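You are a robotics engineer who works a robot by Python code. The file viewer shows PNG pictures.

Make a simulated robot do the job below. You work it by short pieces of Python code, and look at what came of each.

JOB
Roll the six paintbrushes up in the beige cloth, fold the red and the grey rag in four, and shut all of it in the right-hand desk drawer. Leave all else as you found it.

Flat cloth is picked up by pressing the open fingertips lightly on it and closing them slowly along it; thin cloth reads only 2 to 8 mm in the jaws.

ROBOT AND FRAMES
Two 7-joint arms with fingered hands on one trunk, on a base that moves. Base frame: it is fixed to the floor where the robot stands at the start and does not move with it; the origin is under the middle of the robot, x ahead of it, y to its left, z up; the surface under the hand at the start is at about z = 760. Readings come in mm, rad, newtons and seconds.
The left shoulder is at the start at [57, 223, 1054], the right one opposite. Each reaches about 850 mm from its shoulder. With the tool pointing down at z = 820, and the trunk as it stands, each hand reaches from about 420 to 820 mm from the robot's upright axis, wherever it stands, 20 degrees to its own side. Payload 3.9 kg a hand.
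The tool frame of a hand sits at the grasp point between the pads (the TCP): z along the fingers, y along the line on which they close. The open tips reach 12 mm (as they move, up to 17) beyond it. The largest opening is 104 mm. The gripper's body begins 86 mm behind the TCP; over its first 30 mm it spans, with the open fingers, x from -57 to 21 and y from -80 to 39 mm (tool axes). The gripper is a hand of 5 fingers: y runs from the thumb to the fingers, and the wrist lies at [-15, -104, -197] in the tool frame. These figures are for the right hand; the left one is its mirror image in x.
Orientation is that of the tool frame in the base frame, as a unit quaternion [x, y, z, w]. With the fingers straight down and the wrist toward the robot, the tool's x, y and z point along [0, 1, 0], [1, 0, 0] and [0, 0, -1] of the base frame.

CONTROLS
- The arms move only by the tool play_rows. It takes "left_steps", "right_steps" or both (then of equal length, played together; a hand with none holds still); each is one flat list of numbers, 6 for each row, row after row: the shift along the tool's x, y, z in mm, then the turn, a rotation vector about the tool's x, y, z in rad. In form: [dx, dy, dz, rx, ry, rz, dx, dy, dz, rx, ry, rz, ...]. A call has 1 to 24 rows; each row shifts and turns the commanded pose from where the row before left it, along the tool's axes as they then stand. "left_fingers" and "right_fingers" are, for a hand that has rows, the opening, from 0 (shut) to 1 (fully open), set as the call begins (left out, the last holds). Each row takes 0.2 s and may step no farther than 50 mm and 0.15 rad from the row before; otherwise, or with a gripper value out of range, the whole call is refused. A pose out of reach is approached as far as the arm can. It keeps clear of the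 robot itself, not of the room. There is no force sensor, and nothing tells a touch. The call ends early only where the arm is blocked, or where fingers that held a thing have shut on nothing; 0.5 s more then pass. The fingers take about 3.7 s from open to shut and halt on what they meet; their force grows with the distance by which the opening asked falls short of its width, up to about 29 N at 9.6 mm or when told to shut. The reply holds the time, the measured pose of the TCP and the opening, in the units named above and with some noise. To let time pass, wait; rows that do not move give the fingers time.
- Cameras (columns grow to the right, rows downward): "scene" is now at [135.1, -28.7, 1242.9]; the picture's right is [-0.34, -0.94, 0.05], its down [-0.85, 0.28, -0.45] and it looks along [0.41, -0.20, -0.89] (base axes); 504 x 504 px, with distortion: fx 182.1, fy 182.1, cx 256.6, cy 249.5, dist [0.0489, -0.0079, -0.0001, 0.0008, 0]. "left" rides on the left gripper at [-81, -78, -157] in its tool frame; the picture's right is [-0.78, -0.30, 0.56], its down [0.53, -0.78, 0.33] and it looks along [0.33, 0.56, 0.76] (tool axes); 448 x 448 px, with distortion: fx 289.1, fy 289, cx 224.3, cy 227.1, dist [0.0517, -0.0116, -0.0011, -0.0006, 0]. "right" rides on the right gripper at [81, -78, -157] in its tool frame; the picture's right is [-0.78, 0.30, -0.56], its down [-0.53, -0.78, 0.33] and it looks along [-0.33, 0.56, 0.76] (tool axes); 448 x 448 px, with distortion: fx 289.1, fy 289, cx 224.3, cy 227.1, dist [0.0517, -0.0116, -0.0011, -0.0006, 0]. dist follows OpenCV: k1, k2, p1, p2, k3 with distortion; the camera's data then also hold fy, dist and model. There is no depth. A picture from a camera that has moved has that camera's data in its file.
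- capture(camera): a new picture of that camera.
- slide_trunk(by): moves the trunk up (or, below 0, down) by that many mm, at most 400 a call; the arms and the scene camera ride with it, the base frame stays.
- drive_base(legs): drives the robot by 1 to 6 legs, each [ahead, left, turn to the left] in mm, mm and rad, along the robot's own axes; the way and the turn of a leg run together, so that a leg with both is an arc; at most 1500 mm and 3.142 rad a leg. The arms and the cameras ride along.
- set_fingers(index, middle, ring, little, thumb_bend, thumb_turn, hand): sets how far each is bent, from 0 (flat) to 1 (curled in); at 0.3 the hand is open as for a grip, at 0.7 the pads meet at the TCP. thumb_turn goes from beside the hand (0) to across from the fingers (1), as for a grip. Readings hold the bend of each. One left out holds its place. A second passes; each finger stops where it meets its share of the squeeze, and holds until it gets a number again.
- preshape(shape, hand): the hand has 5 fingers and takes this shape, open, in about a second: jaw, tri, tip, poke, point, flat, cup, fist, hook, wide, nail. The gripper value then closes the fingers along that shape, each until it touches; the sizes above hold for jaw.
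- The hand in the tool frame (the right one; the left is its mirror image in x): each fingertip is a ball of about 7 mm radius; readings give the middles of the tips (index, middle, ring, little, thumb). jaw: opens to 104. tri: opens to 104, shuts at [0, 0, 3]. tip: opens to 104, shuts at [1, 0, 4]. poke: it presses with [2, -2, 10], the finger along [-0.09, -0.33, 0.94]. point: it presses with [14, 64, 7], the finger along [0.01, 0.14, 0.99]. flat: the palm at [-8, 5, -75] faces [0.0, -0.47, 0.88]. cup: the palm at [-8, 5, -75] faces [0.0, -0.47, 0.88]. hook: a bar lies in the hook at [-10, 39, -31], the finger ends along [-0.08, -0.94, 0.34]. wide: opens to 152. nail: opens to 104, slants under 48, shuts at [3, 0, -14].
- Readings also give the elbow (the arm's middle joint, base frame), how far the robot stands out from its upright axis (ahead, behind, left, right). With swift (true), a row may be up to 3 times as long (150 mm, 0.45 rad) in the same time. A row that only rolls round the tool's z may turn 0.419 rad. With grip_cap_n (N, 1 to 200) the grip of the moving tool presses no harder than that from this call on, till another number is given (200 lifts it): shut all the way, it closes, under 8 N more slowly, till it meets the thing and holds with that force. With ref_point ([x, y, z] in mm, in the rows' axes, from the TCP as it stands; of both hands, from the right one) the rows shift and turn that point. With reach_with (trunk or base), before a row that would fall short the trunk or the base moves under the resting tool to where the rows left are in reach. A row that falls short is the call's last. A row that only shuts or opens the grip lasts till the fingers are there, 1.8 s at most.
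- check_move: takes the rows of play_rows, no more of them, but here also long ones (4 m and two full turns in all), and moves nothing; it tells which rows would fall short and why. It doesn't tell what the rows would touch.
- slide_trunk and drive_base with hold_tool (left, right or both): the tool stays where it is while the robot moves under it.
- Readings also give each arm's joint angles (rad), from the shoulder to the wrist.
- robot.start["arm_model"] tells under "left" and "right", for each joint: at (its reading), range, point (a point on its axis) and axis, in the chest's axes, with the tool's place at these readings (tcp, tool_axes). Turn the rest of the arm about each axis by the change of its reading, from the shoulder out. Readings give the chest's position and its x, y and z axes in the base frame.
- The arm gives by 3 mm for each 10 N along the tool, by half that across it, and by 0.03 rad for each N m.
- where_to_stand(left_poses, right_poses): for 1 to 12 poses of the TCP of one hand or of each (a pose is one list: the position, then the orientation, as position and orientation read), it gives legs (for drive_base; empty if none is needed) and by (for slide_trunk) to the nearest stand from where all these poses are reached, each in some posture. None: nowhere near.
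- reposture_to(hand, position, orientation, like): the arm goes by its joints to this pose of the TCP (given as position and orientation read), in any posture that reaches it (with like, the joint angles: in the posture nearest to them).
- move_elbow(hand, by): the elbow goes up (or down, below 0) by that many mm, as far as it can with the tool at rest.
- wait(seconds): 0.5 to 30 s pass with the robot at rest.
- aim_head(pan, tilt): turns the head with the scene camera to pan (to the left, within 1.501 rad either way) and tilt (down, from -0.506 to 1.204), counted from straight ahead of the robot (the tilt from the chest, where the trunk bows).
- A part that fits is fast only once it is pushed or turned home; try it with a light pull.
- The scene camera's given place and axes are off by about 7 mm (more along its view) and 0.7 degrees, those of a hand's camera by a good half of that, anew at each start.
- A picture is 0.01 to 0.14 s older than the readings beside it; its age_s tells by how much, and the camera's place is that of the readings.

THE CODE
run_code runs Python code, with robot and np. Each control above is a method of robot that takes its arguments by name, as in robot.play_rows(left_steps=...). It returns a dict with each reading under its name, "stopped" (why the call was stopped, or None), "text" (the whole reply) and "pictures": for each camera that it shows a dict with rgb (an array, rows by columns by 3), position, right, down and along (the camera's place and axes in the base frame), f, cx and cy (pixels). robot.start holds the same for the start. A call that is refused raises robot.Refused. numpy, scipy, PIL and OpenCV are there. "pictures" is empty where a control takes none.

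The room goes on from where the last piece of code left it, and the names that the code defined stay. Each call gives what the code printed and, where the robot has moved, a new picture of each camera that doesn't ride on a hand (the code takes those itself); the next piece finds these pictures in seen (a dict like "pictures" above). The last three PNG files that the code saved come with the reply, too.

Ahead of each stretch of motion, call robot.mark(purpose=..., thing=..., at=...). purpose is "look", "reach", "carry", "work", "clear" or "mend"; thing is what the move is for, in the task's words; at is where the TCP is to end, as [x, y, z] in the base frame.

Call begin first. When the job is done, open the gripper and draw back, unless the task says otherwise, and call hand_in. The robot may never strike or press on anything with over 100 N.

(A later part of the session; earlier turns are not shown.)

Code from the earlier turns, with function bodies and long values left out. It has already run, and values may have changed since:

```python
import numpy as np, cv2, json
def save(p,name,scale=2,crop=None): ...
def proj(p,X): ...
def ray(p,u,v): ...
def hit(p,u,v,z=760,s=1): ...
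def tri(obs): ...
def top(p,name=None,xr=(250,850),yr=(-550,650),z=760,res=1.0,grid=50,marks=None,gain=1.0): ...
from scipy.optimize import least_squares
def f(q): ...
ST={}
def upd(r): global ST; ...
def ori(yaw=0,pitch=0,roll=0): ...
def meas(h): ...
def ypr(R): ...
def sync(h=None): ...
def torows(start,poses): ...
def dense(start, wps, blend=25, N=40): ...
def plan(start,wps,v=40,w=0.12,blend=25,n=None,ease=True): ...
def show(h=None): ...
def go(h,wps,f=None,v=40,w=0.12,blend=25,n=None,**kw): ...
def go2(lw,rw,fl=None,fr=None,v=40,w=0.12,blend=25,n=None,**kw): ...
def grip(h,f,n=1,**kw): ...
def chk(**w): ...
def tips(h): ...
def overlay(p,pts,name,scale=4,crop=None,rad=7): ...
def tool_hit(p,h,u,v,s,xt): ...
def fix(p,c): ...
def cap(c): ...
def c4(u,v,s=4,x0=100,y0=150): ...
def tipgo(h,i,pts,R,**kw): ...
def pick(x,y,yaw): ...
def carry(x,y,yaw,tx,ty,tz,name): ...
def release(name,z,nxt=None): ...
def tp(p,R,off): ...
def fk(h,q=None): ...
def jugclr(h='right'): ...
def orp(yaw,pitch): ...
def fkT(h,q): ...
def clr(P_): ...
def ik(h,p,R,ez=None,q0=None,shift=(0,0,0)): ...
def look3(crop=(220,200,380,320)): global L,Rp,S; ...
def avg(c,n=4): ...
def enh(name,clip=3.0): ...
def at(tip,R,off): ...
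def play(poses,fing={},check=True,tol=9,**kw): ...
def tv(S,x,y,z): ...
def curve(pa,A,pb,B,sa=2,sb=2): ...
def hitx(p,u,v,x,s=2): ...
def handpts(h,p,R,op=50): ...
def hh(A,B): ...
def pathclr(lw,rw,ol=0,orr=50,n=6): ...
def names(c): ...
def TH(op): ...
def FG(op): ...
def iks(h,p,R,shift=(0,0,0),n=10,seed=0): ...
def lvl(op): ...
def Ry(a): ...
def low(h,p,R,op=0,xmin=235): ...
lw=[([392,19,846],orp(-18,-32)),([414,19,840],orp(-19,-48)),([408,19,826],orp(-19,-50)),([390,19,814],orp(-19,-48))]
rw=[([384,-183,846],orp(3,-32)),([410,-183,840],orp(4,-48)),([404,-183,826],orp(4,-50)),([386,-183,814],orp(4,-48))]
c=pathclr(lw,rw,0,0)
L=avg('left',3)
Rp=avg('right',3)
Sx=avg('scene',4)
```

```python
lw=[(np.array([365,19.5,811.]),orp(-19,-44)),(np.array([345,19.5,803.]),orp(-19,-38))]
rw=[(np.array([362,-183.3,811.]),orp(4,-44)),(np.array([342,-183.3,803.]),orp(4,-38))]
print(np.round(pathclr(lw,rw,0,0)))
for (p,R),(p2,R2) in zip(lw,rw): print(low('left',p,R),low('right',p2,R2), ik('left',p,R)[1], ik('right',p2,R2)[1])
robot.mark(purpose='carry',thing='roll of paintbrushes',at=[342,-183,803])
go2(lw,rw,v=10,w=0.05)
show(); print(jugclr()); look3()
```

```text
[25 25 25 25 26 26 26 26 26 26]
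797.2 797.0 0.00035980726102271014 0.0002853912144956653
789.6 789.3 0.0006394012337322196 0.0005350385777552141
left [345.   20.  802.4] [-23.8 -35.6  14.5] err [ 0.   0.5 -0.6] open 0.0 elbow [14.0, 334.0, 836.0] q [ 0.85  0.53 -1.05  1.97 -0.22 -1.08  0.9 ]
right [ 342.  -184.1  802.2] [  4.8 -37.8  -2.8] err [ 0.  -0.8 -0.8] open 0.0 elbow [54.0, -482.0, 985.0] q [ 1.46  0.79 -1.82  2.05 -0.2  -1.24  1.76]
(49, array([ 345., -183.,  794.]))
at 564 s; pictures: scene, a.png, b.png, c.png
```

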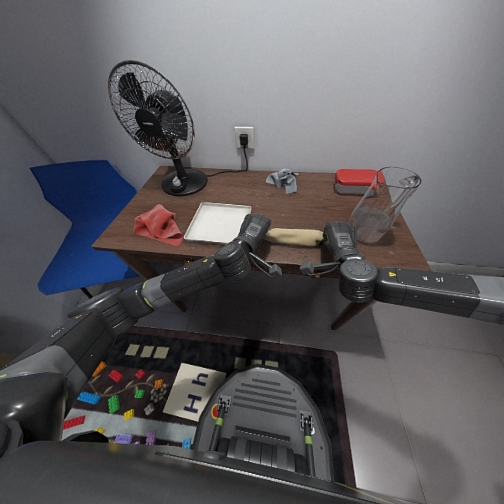

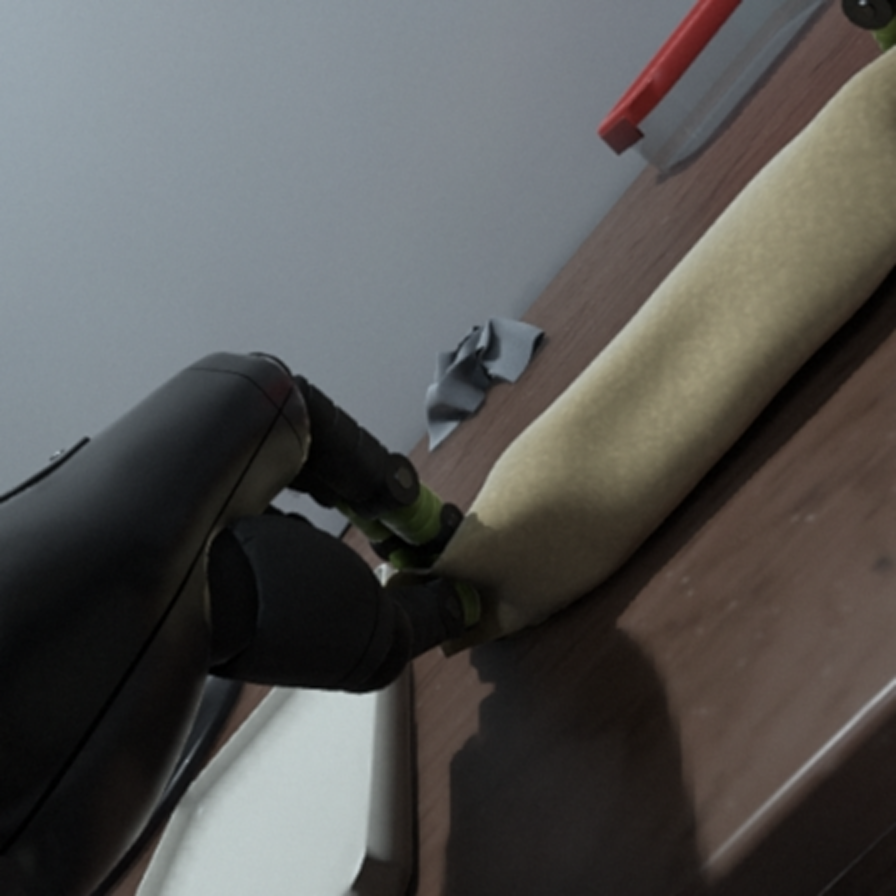

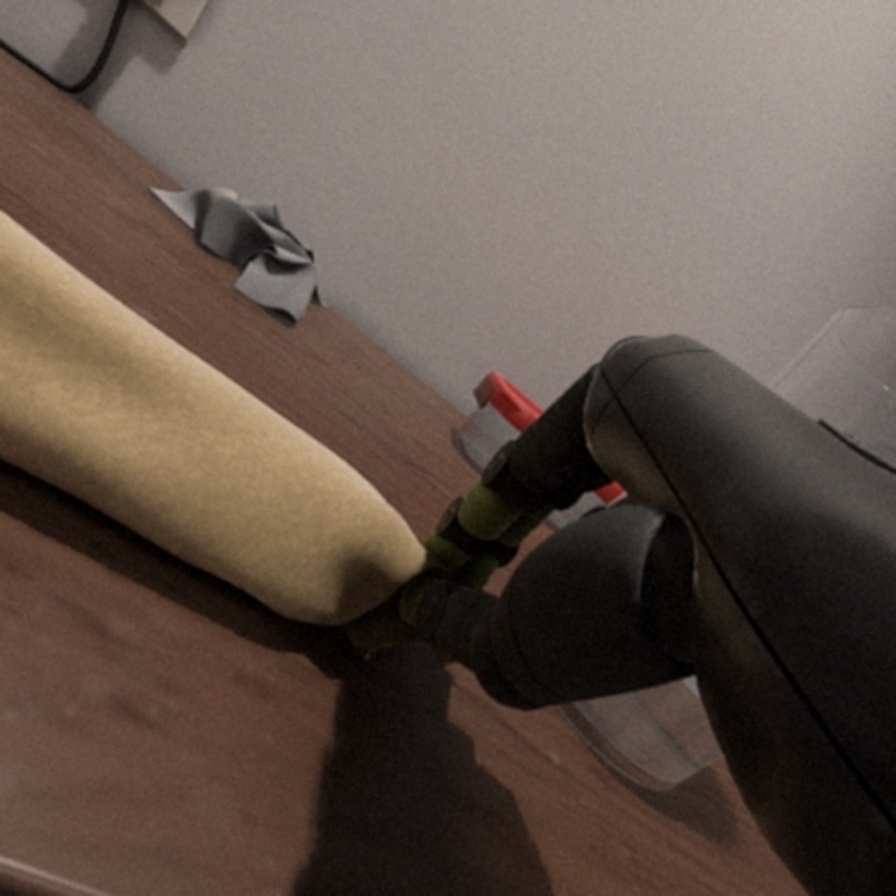

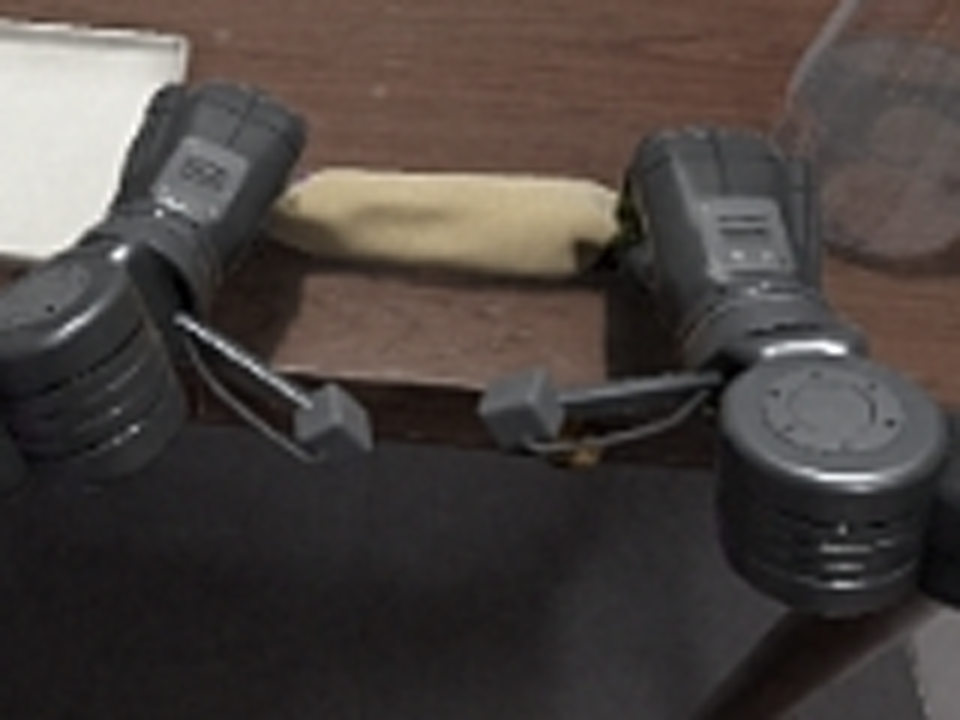

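```python
lw=[(np.array([333,19.5,794.]),orp(-19,-34)),(np.array([328,19.5,784.]),orp(-19,-30))]
rw=[(np.array([330,-183.3,794.]),orp(4,-34)),(np.array([325,-183.3,784.]),orp(4,-30))]
print(np.round(pathclr(lw,rw,0,0)))
for (p,R),(p2,R2) in zip(lw,rw): print(low('left',p,R),low('right',p2,R2), low('left',p,R,40),low('right',p2,R2,40), ik('left',p,R)[1], ik('right',p2,R2)[1])
robot.mark(purpose='carry',thing='roll of paintbrushes',at=[325,-183,784])
go2(lw,rw,v=7,w=0.05)
show(); print(jugclr()); look3()
```

```text
[26 26 26 26 26 26 26 26 26 26]
780.8 780.6 770.2 769.5 0.00020707430405576306 0.0001925139537358036
771.1 770.9 761.6 760.9 0.00034122998172108157 0.0003466416449472074
left [327.8  20.5 784.3] [-21.7 -28.   10.7] err [-0.2  1.   0.3] open 0.0 elbow [17.0, 334.0, 838.0] q [ 0.86  0.53 -1.04  1.99 -0.06 -1.15  0.86]
right [ 324.8 -183.6  783.5] [  4.7 -29.8  -2.4] err [-0.2 -0.3 -0.5] open 0.0 elbow [56.0, -482.0, 993.0] q [ 1.5   0.79 -1.84  2.07 -0.04 -1.22  1.71]
(59, array([ 328., -182.,  776.]))
at 566 s; pictures: scene, a.png, b.png, c.png
```

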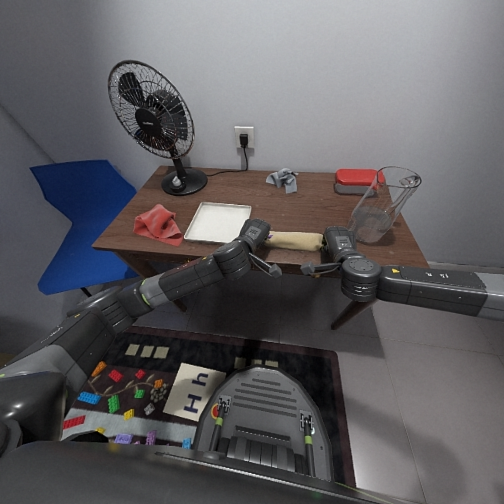

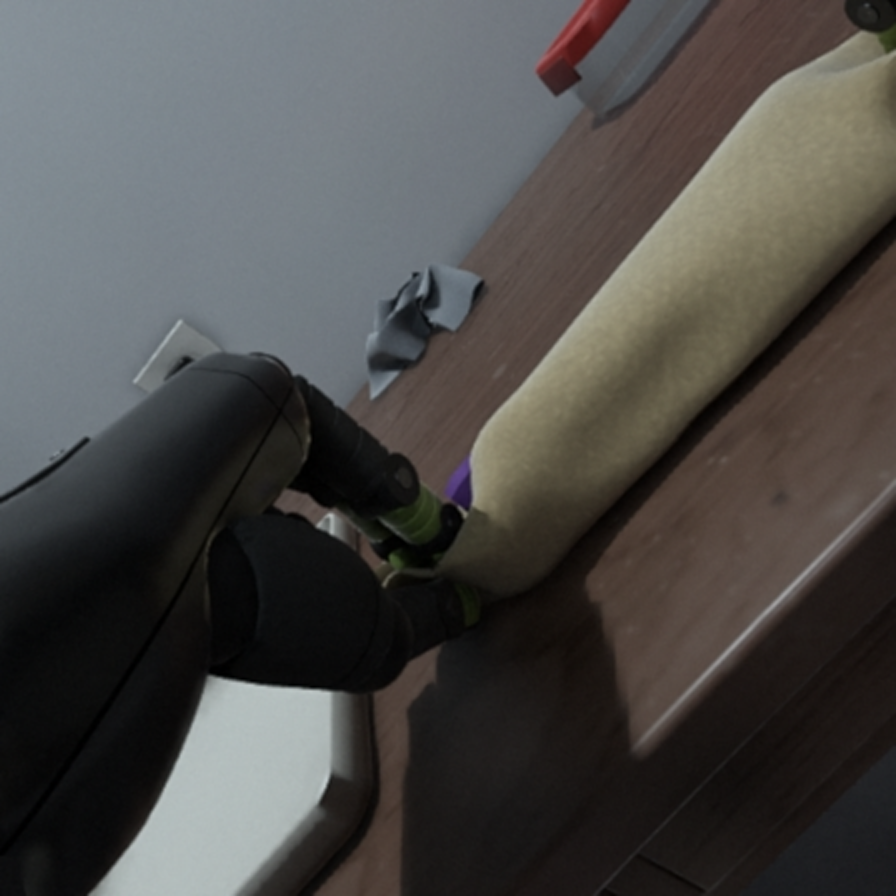

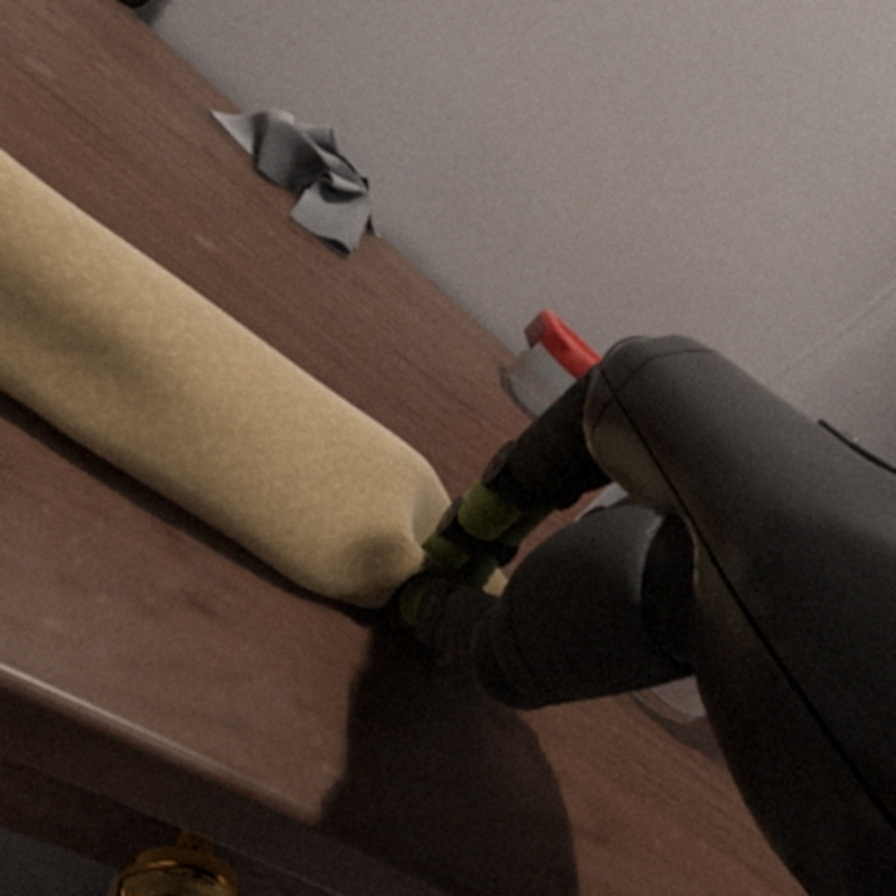

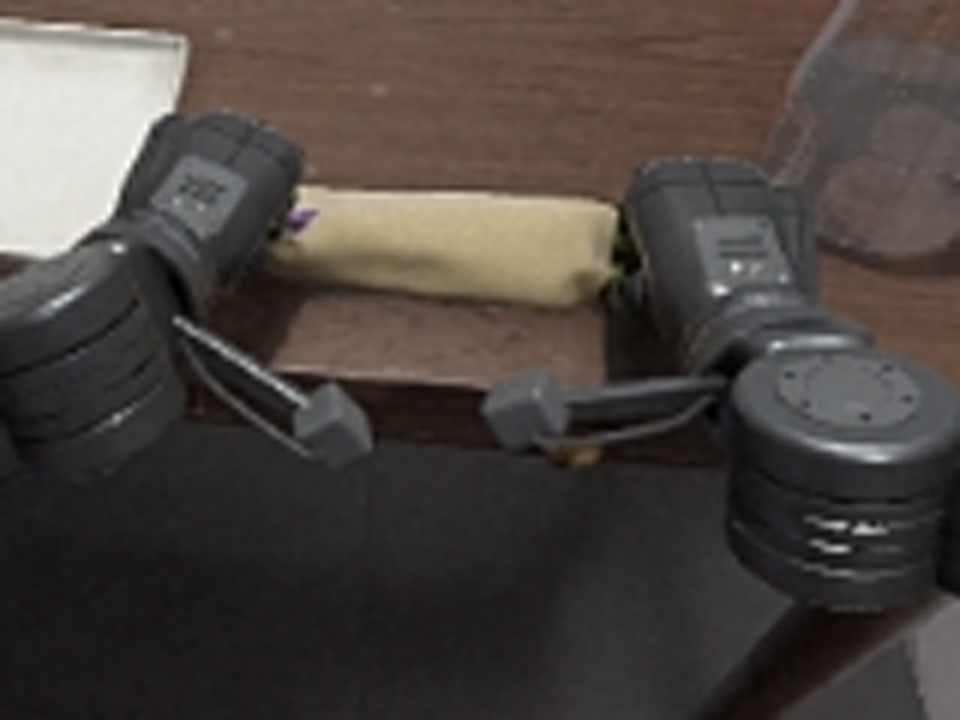

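```python
La=avg('left',4); Sa=avg('scene',6)
save(La,'a.png',7,(170,190,310,330)); save(Sa,'c.png',14,(255,222,335,262))
print(tips('left')); print(tips('right'))
print(hit(La,229,242,790), hit(La,229,242,780))
```

```text
[[328.5  11.4 780. ]
 [336.1  27.4 784.2]
 [299.   45.8 844.4]
 [298.8  57.1 849.1]
 [320.6  24.4 775.7]]
[[ 329.3 -181.8  781.5]
 [ 327.2 -193.   780.4]
 [ 289.5 -208.6  839.6]
 [ 286.9 -220.7  842.8]
 [ 316.3 -183.3  774.3]]
[350.14485823  -1.65762997 790.        ] [373.7053934    2.64145877 780.        ]
at 566 s; pictures: a.png, c.png
```

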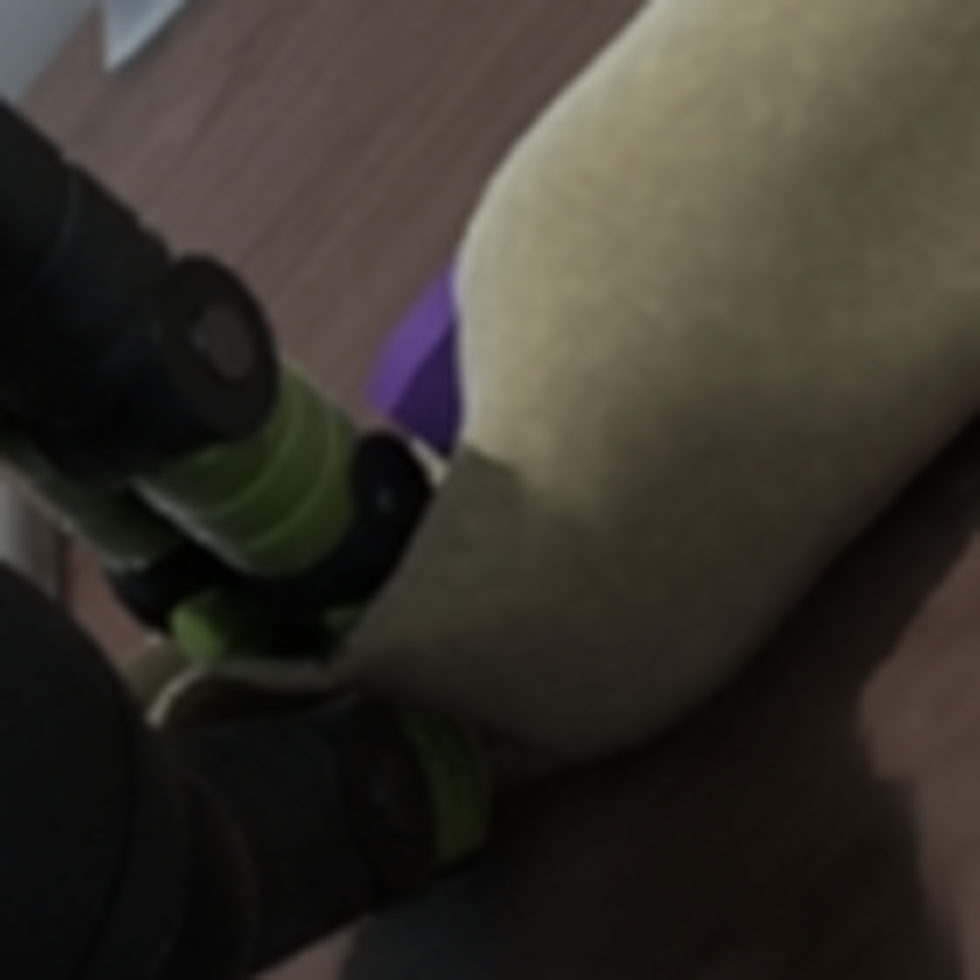

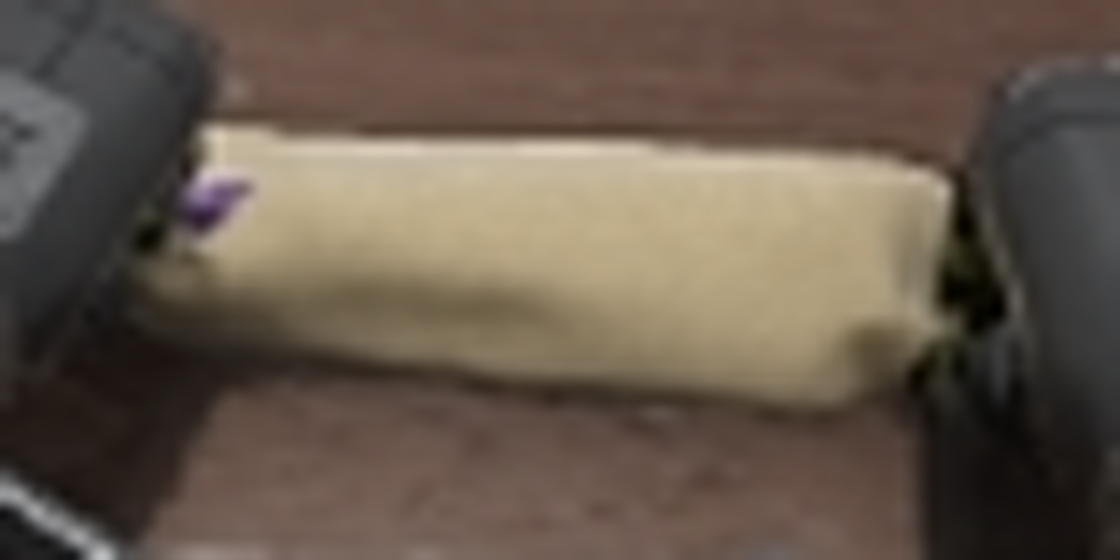

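```python
robot.mark(purpose='clear',thing='roll of paintbrushes',at=[322,-186,790])
lw=[(np.array([328,19.5,789.]),orp(-19,-30))]
rw=[(np.array([325,-183.3,789.]),orp(4,-30))]
go2(lw,rw,fl=34/104,fr=34/104,n=5)
show(); print(tips('left')); print(tips('right')); look3()
```

```text
left [328.1  20.5 788.6] [-21.8 -28.   10.7] err [ 0.1  1.  -0.4] open 34.6 elbow [18.0, 334.0, 839.0] q [ 0.87  0.53 -1.04  2.   -0.05 -1.16  0.85]
right [ 325.3 -183.6  787.9] [  4.6 -29.8  -2.3] err [ 0.3 -0.3 -1.1] open 33.8 elbow [55.0, -483.0, 995.0] q [ 1.5   0.8  -1.83  2.08 -0.02 -1.23  1.7 ]
[[347.4   5.  795. ]
 [352.   22.  798.3]
 [302.4  46.2 837.7]
 [301.8  58.6 843.8]
 [308.6  28.7 774.4]]
[[ 347.5 -173.   795.4]
 [ 349.3 -191.   797. ]
 [ 293.4 -209.7  833.3]
 [ 289.6 -219.7  838.9]
 [ 305.  -185.7  773.1]]
at 568 s; pictures: scene, a.png, b.png, c.png
```

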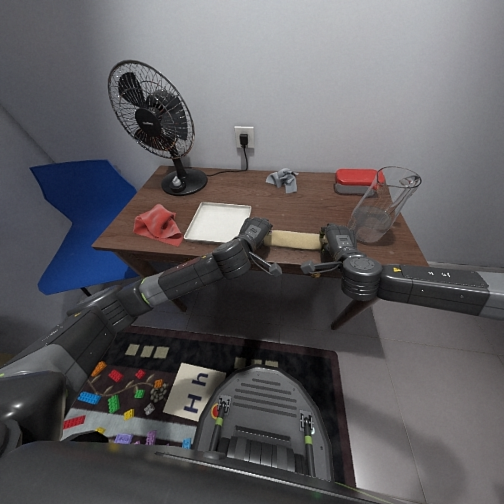

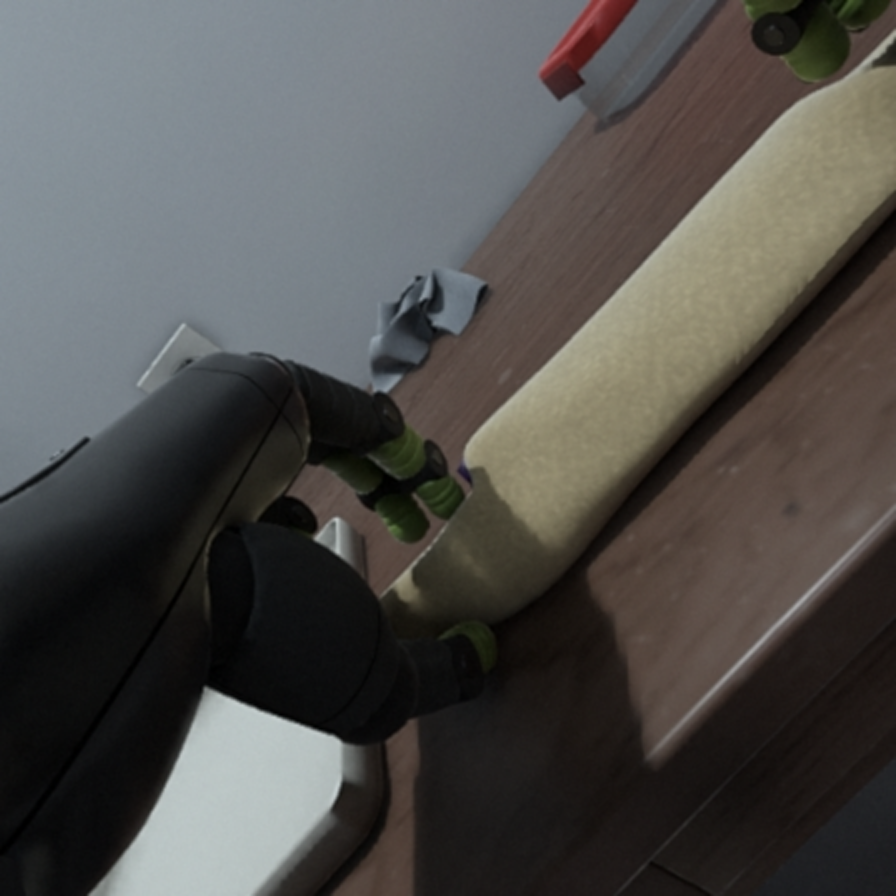

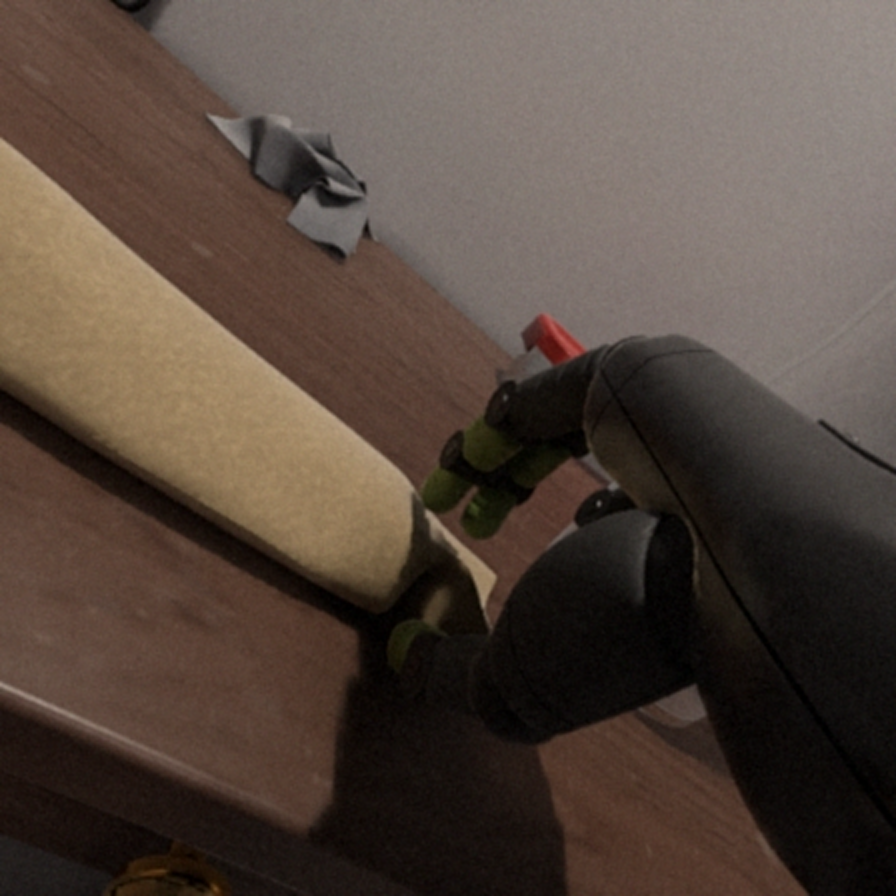

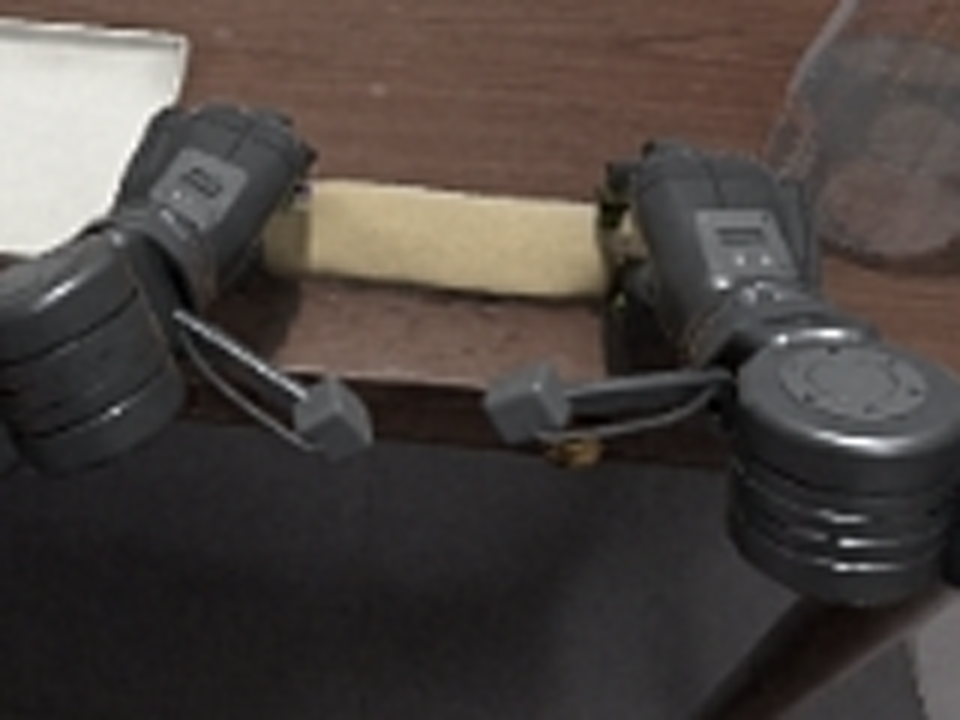

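```python
La=avg('left',3); Ra=avg('right',3); Sa=avg('scene',6)
top(La,'a.png',(250,450),(-260,110),z=778,res=0.4,grid=25)
top(Ra,'b.png',(250,450),(-260,110),z=778,res=0.4,grid=25)
top(Sa,'c.png',(230,830),(-480,640),z=765,res=1.0,grid=50)
print(ST.keys())
for k in ST:
    if k not in ('pictures','text'): print(k, ST[k] if len(str(ST[k]))<300 else '...')
```

```text
dict_keys(['stopped', 't', 'left_position', 'left_orientation', 'left_opening', 'left_shape', 'left_bend', 'left_fingertips', 'left_joint angles', 'left_elbow', 'right_position', 'right_orientation', 'right_opening', 'right_shape', 'right_bend', 'right_fingertips', 'right_joint angles', 'right_elbow', 'trunk travel left (down, up)', 'robot x, y, heading', 'stands out', 'chest position', 'chest axes', 'head pan, tilt', "left joints allow a turn about the tool's z of", 'stopped in row 4 (left hand)', "right joints allow a turn about the tool's z of", 'right hand out of reach, approached as far as the arm can', 'stopped in row 5 (right hand)', 'stopped in row 9 (right hand)'])
stopped None
t 568.4
left_position [328.1, 20.5, 788.6]
left_orientation [0.787, 0.56, 0.21, 0.149]
left_opening 34.6
left_shape tri
left_bend [0.57, 0.57, 0.95, 0.96, 0.57, 1.0]
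left_fingertips [[-8.1, 23.9, 4.1], [9.8, 23.6, 3.5], [25.0, -6.4, -55.4], [37.6, -8.1, -60.9], [-0.1, -25.3, 2.6]]
left_joint angles [0.867, 0.531, -1.038, 2.0, -0.047, -1.164, 0.848]
left_elbow [18.0, 334.0, 839.0]
right_position [325.3, -183.6, 787.9]
right_orientation [0.659, 0.707, 0.176, 0.189]
right_opening 33.8
right_shape tri
right_bend [0.56, 0.57, 0.95, 0.96, 0.58, 1.0]
right_fingertips [[9.0, 23.7, 4.6], [-9.2, 24.7, 4.1], [-25.7, -6.8, -55.2], [-35.6, -8.0, -62.0], [-0.3, -25.1, 2.7]]
right_joint angles [1.504, 0.796, -1.831, 2.079, -0.023, -1.225, 1.702]
right_elbow [55.0, -483.0, 995.0]
trunk travel left (down, up) [-179.0, 213.0]
robot x, y, heading [-237.4, -35.4, -0.006]
stands out [600.0, 420.0, 450.0, 510.0]
chest position [-216.5, -39.3, 1065.9]
chest axes [[0.9866, -0.0024, -0.1633], [0.0025, 1.0, 0.0004], [0.1633, -0.0008, 0.9866]]
head pan, tilt [0.15, 0.75]
left joints allow a turn about the tool's z of [4.363, -1.745]
stopped in row 4 (left hand) the held thing left the tool; the commanded pose is now the measured one
right joints allow a turn about the tool's z of [1.571, -1.396]
right hand out of reach, approached as far as the arm can row 5 (row 5: joint 4 at its end (1 is at the shoulder); short by 4.0 mm and 0.0 rad)
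stopped in row 5 (right hand) the held thing left the tool; the commanded pose is now the measured one
stopped in row 9 (right hand) the held thing left the tool; the commanded pose is now the measured one
at 568 s; pictures: a.png, b.png, c.png
```

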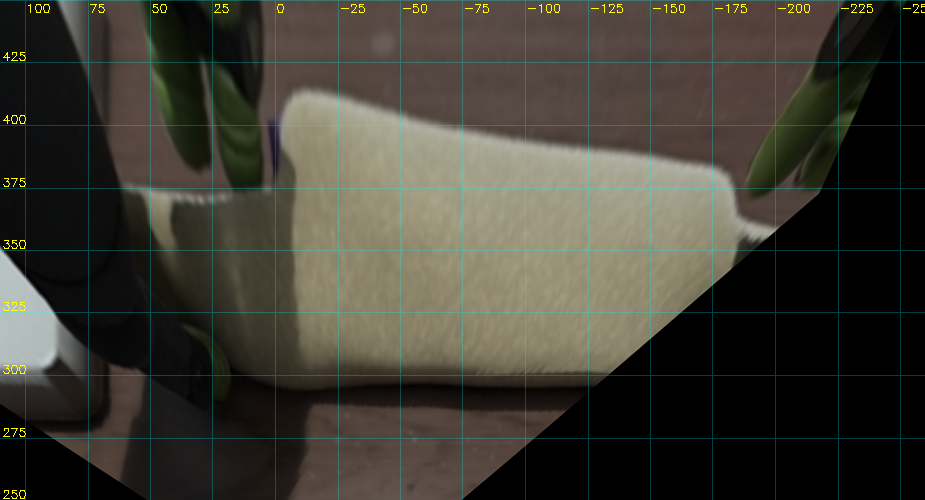

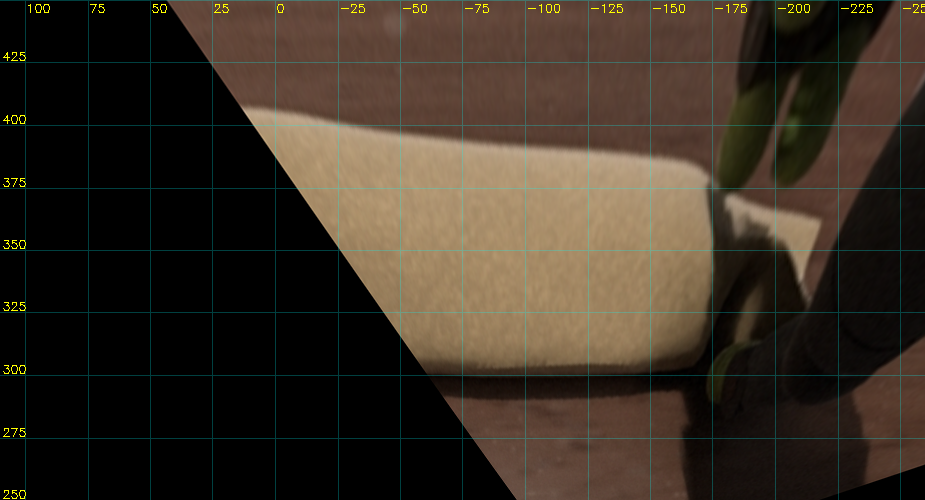

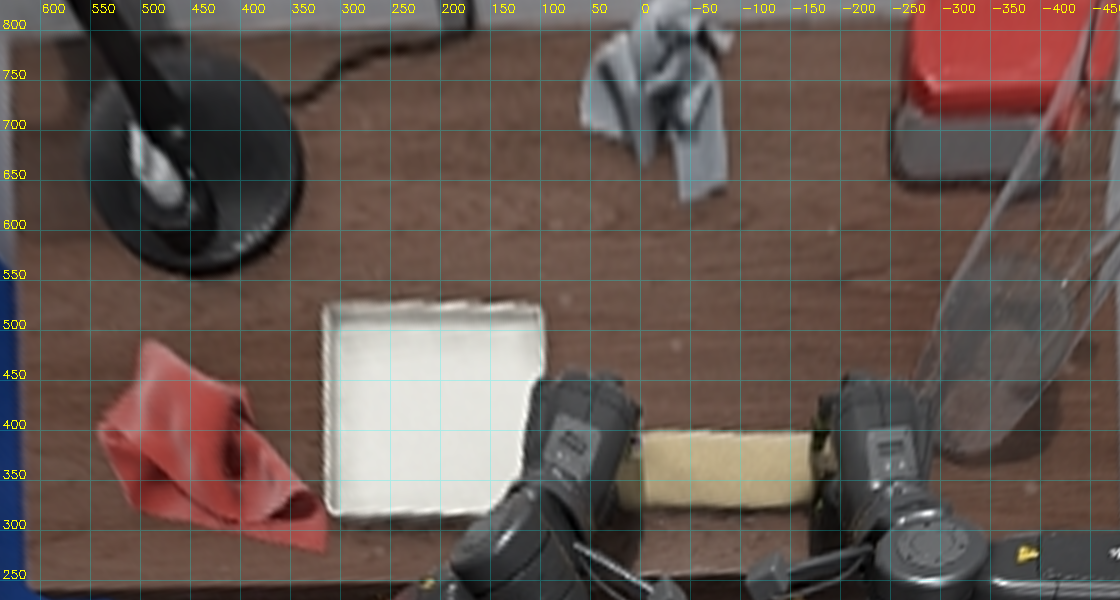

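```python
S0=robot.start['pictures']['scene']
save(S0,'a.png',4,(0,0,250,250)); save(Sa,'b.png',6,(90,40,250,200))
print([ (j['range']) for j in robot.start['arm_model']['left']['joints']] if 'joints' in robot.start['arm_model']['left'] else robot.start['arm_model']['left'])
```

```text
{'at': [1.42244, 0.1199, -1.06395, 1.48824, 0.59184, -1.69978, 1.04022], 'range': [[-1.15192, 2.96706], [-0.40143, 2.56563], [-2.56563, 2.56563], [0.03491, 2.51327], [-2.86234, 2.86234], [-2.00713, 2.00713], [-3.00197, 3.00197]], 'point': [[45.1, 155.3, -5.3], [45.1, 224.8, -5.4], [141.5, 236.5, -20.3], [370.1, 246.5, -45.5], [414.3, 167.6, -5.6], [467.1, -8.1, 87.2], [506.6, -8.1, 48.9]], 'axis': [[-0.0003, -1.0, 0.0017], [0.1517, 0.0016, 0.9884], [-0.9814, -0.1191, 0.1508], [-0.0754, -0.4835, -0.8721], [-0.2571, 0.8545, -0.4514], [-0.6, -0.5073, -0.6186], [-0.7182, 0.001, 0.6958]], 'slides': [False, False, False, False, False, False, False], 'tcp': [600.9, -23.4, -91.5], 'tool_axes': [[-0.0003, 1.0, -0.0018], [0.9879, 0.0006, 0.1548], [0.1548, -0.0017, -0.9879]]}
at 568 s; pictures: a.png, b.png
```

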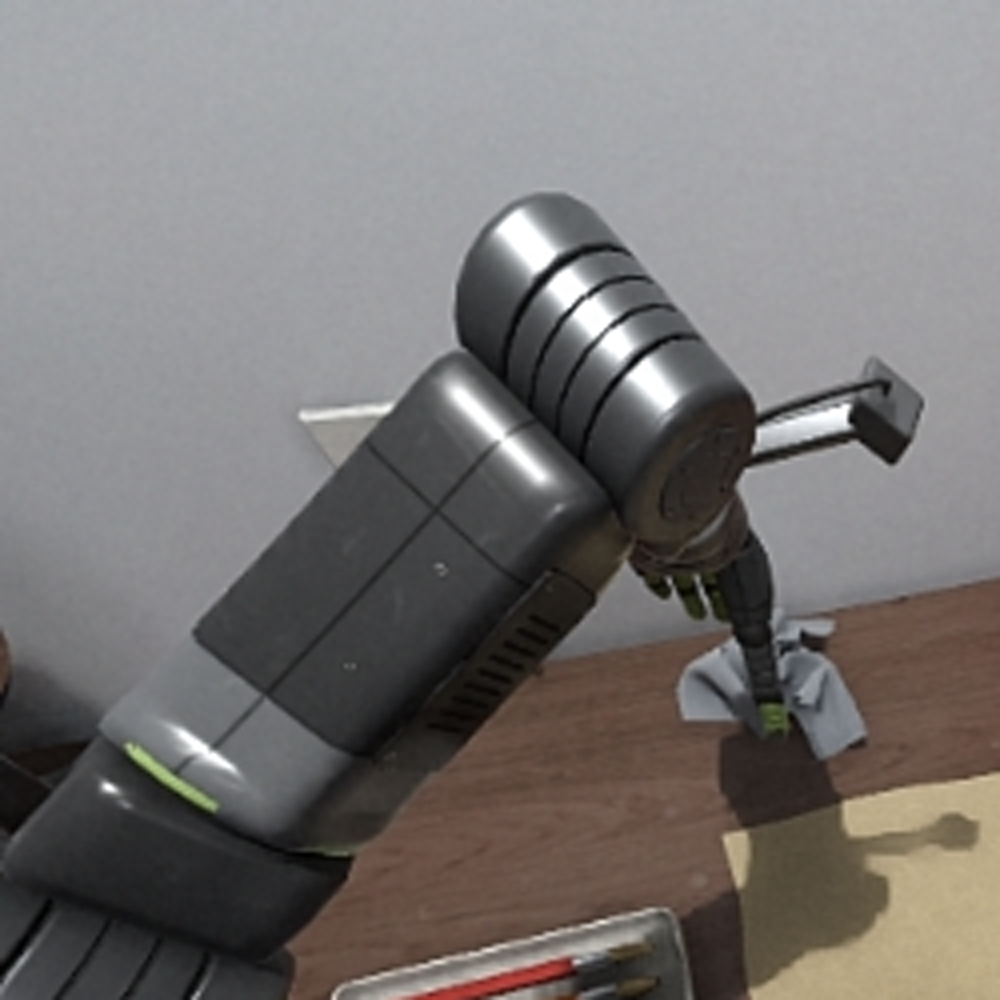

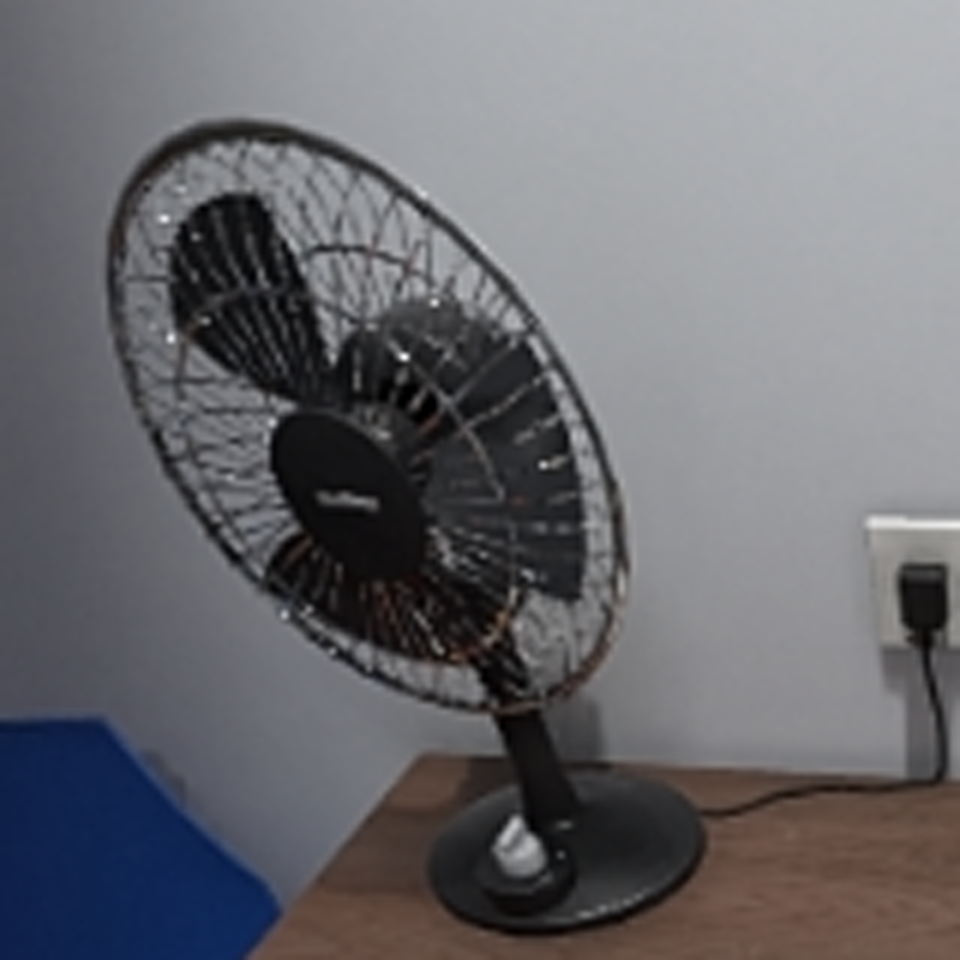

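```python
px=[(225,122),(150,155),(113,240),(120,350),(160,460),(240,570),(330,652),(430,700),(510,712),(590,675),(628,590),(615,490),(560,360),(470,235),(370,158),(300,128)]
rays=np.array([ray(Sa,90+(u+.5)/6-.5,40+(v+.5)/6-.5) for u,v in px]); o=Sa['position']
for xc in (560,600,640):
  for y0 in (-0.5,0.5):
    def f(a):
        c=np.array([xc,a[0],a[1]]); n=np.array([np.cos(a[2])*np.cos(a[3]),np.sin(a[2])*np.cos(a[3]),np.sin(a[3])])
        t=((c-o)@n)/(rays@n); P_=o+t[:,None]*rays
        return np.linalg.norm(P_-c,axis=1)-a[4]
    r=least_squares(f,[440,1080,y0,0,170]); print(xc,np.round(r.x[:2]),np.round(np.degrees(r.x[2:4])),round(r.x[4]),round(np.std(r.fun),1))
print('base',hit(Sa,90+430/6,40+870/6,765),hit(Sa,90+705/6,40+845/6,765),hit(Sa,90+555/6,40+930/6,760))
```

```text
560 [ 400. 1049.] [ 1. -0.] 124 1.0
560 [ 400. 1049.] [ 1. -0.] 124 1.0
600 [ 427. 1036.] [ 1. -0.] 132 1.1
600 [ 427. 1036.] [ 1. -0.] 132 1.1
640 [ 454. 1023.] [ 1. -0.] 139 1.1
640 [ 454. 1023.] [ 1. -0.] 139 1.1
base [620.25795098 539.05851578 765.        ] [680.91882316 335.96630775 765.        ] [565.9982707  417.19002962 760.        ]
at 568 s; pictures: none, as the robot has not moved
```

```python
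Rl_=orp(-14,lvl(54)); Rr_=orp(4,lvl(54))
lw=[(np.array([336,28,797.]),orp(-15,-10)),(np.array([340,31,788.]),Rl_)]
rw=[(np.array([333,-189,797.]),orp(4,-10)),(np.array([337,-191,788.]),Rr_)]
c=pathclr(lw,rw,54,54); print(c); assert min(c)>15
for (p,R),(p2,R2) in zip(lw,rw):
    a=ik('right',p2,R2); print(low('left',p,R,54),low('right',p2,R2,54), round(ik('left',p,R)[1],1), round(a[1],1), clr(a[2]))
robot.mark(purpose='reach',thing='roll of paintbrushes',at=[337,-191,773])
go2(lw,rw,fl=54/104,fr=54/104,v=8,w=0.1)
show(); print(tips('left')); print(tips('right')); print(jugclr()); look3()
```

```text
[27, 28, 29, 30, 32, 33, 33, 34, 35, 35]
781.3 781.2 0.0 0.0 107
777.5 777.5 0.0 0.0 83
left [340.   31.2 787.8] [-14.1  -0.8   0.4] err [ 0.   0.2 -0.2] open 52.2 elbow [72.0, 304.0, 879.0] q [ 1.08  0.43 -0.93  1.74  0.56 -1.45  0.71]
right [ 336.5 -191.1  786.5] [ 3.9 -0.6  0.2] err [-0.5 -0.1 -1.5] open 52.2 elbow [77.0, -467.0, 1045.0] q [ 1.72  0.73 -1.79  1.82  0.86 -1.07  1.26]
[[371.1  14.7 784.6]
 [374.4  32.2 784.1]
 [339.   56.8 843.3]
 [340.4  69.4 848.9]
 [305.8  40.  783.6]]
[[ 369.6 -179.8  783.7]
 [ 370.4 -198.4  783.1]
 [ 330.9 -217.5  841.5]
 [ 330.3 -227.4  848.3]
 [ 301.4 -193.1  783.5]]
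(45, array([ 340., -190.,  779.]))
at 570 s; pictures: scene, a.png, b.png, c.png
```

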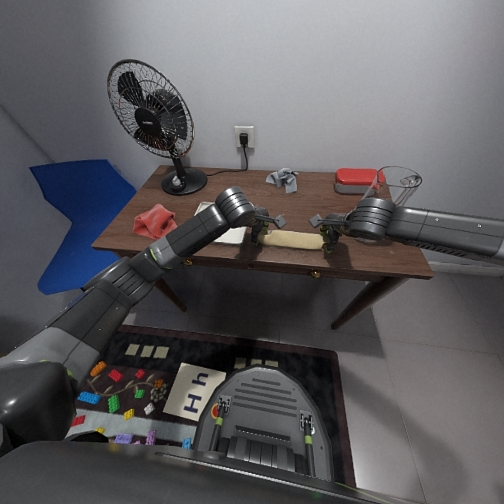

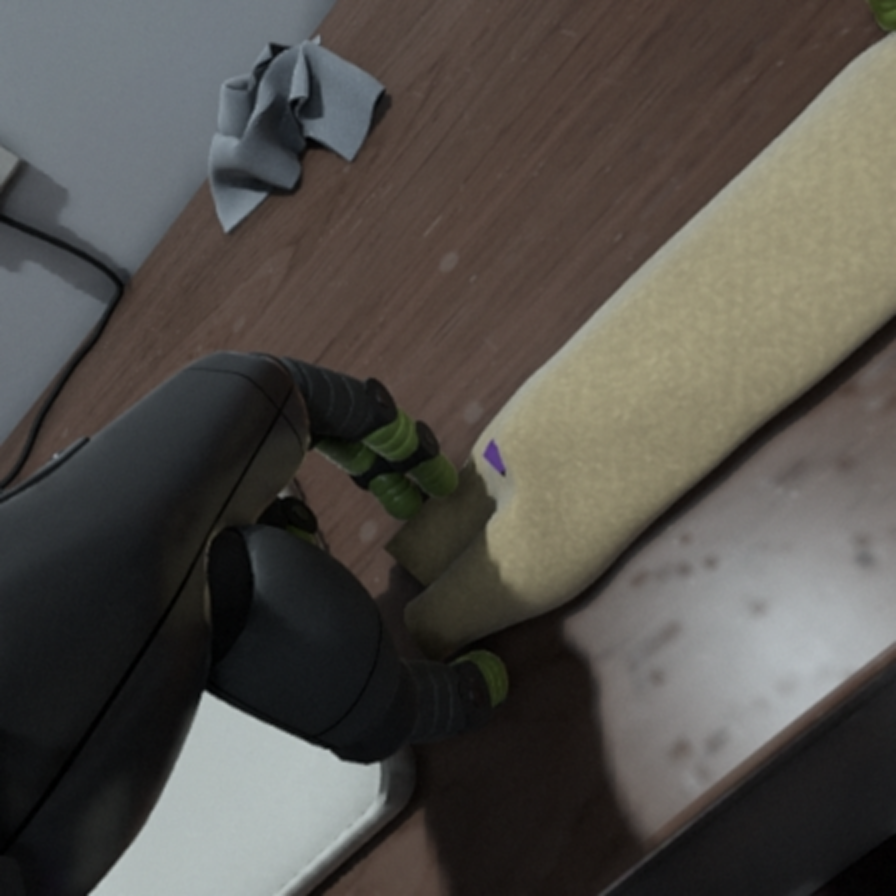

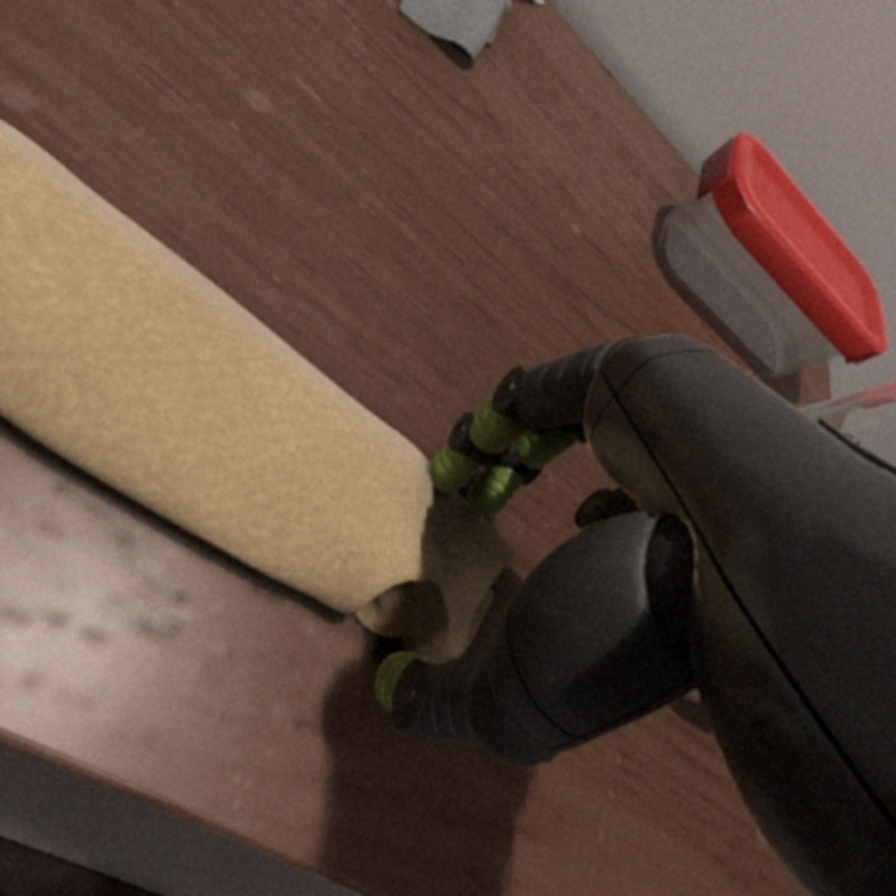

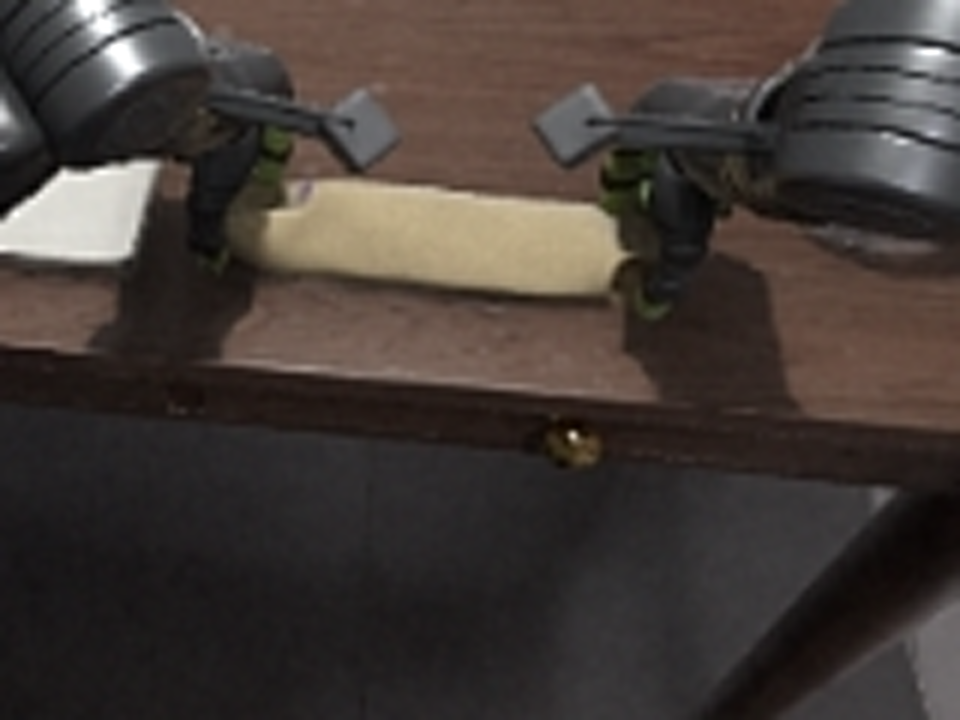

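```python
La=avg('left',3); Ra=avg('right',3)
top(La,'a.png',(280,410),(-60,100),z=770,res=0.2,grid=10,gain=1.8)
top(Ra,'b.png',(280,410),(-260,-100),z=770,res=0.2,grid=10,gain=1.8)
for z in (762,775,788):
    print(z,'L',[hit(La,u,v,z,2)[:2].round().tolist() for u,v in [(385,545),(470,462),(405,615),(430,655),(495,458),(495,520)]])
    print(z,'R',[hit(Ra,u,v,z,2)[:2].round().tolist() for u,v in [(515,555),(430,470),(440,662),(350,612),(420,582)]])
save(La,'c.png',4,(90,0,210,130))
```

```text
762 L [[385.0, 58.0], [383.0, 8.0], [354.0, 65.0], [335.0, 63.0], [376.0, -1.0], [356.0, 14.0]]
762 R [[376.0, -230.0], [384.0, -179.0], [321.0, -214.0], [319.0, -176.0], [341.0, -195.0]]
775 L [[375.0, 51.0], [373.0, 5.0], [346.0, 58.0], [328.0, 56.0], [366.0, -4.0], [348.0, 10.0]]
775 R [[367.0, -221.0], [375.0, -175.0], [316.0, -207.0], [314.0, -172.0], [335.0, -189.0]]
788 L [[364.0, 45.0], [363.0, 2.0], [338.0, 51.0], [321.0, 49.0], [357.0, -6.0], [340.0, 7.0]]
788 R [[358.0, -213.0], [365.0, -170.0], [311.0, -200.0], [309.0, -167.0], [329.0, -183.0]]
at 570 s; pictures: a.png, b.png, c.png
```

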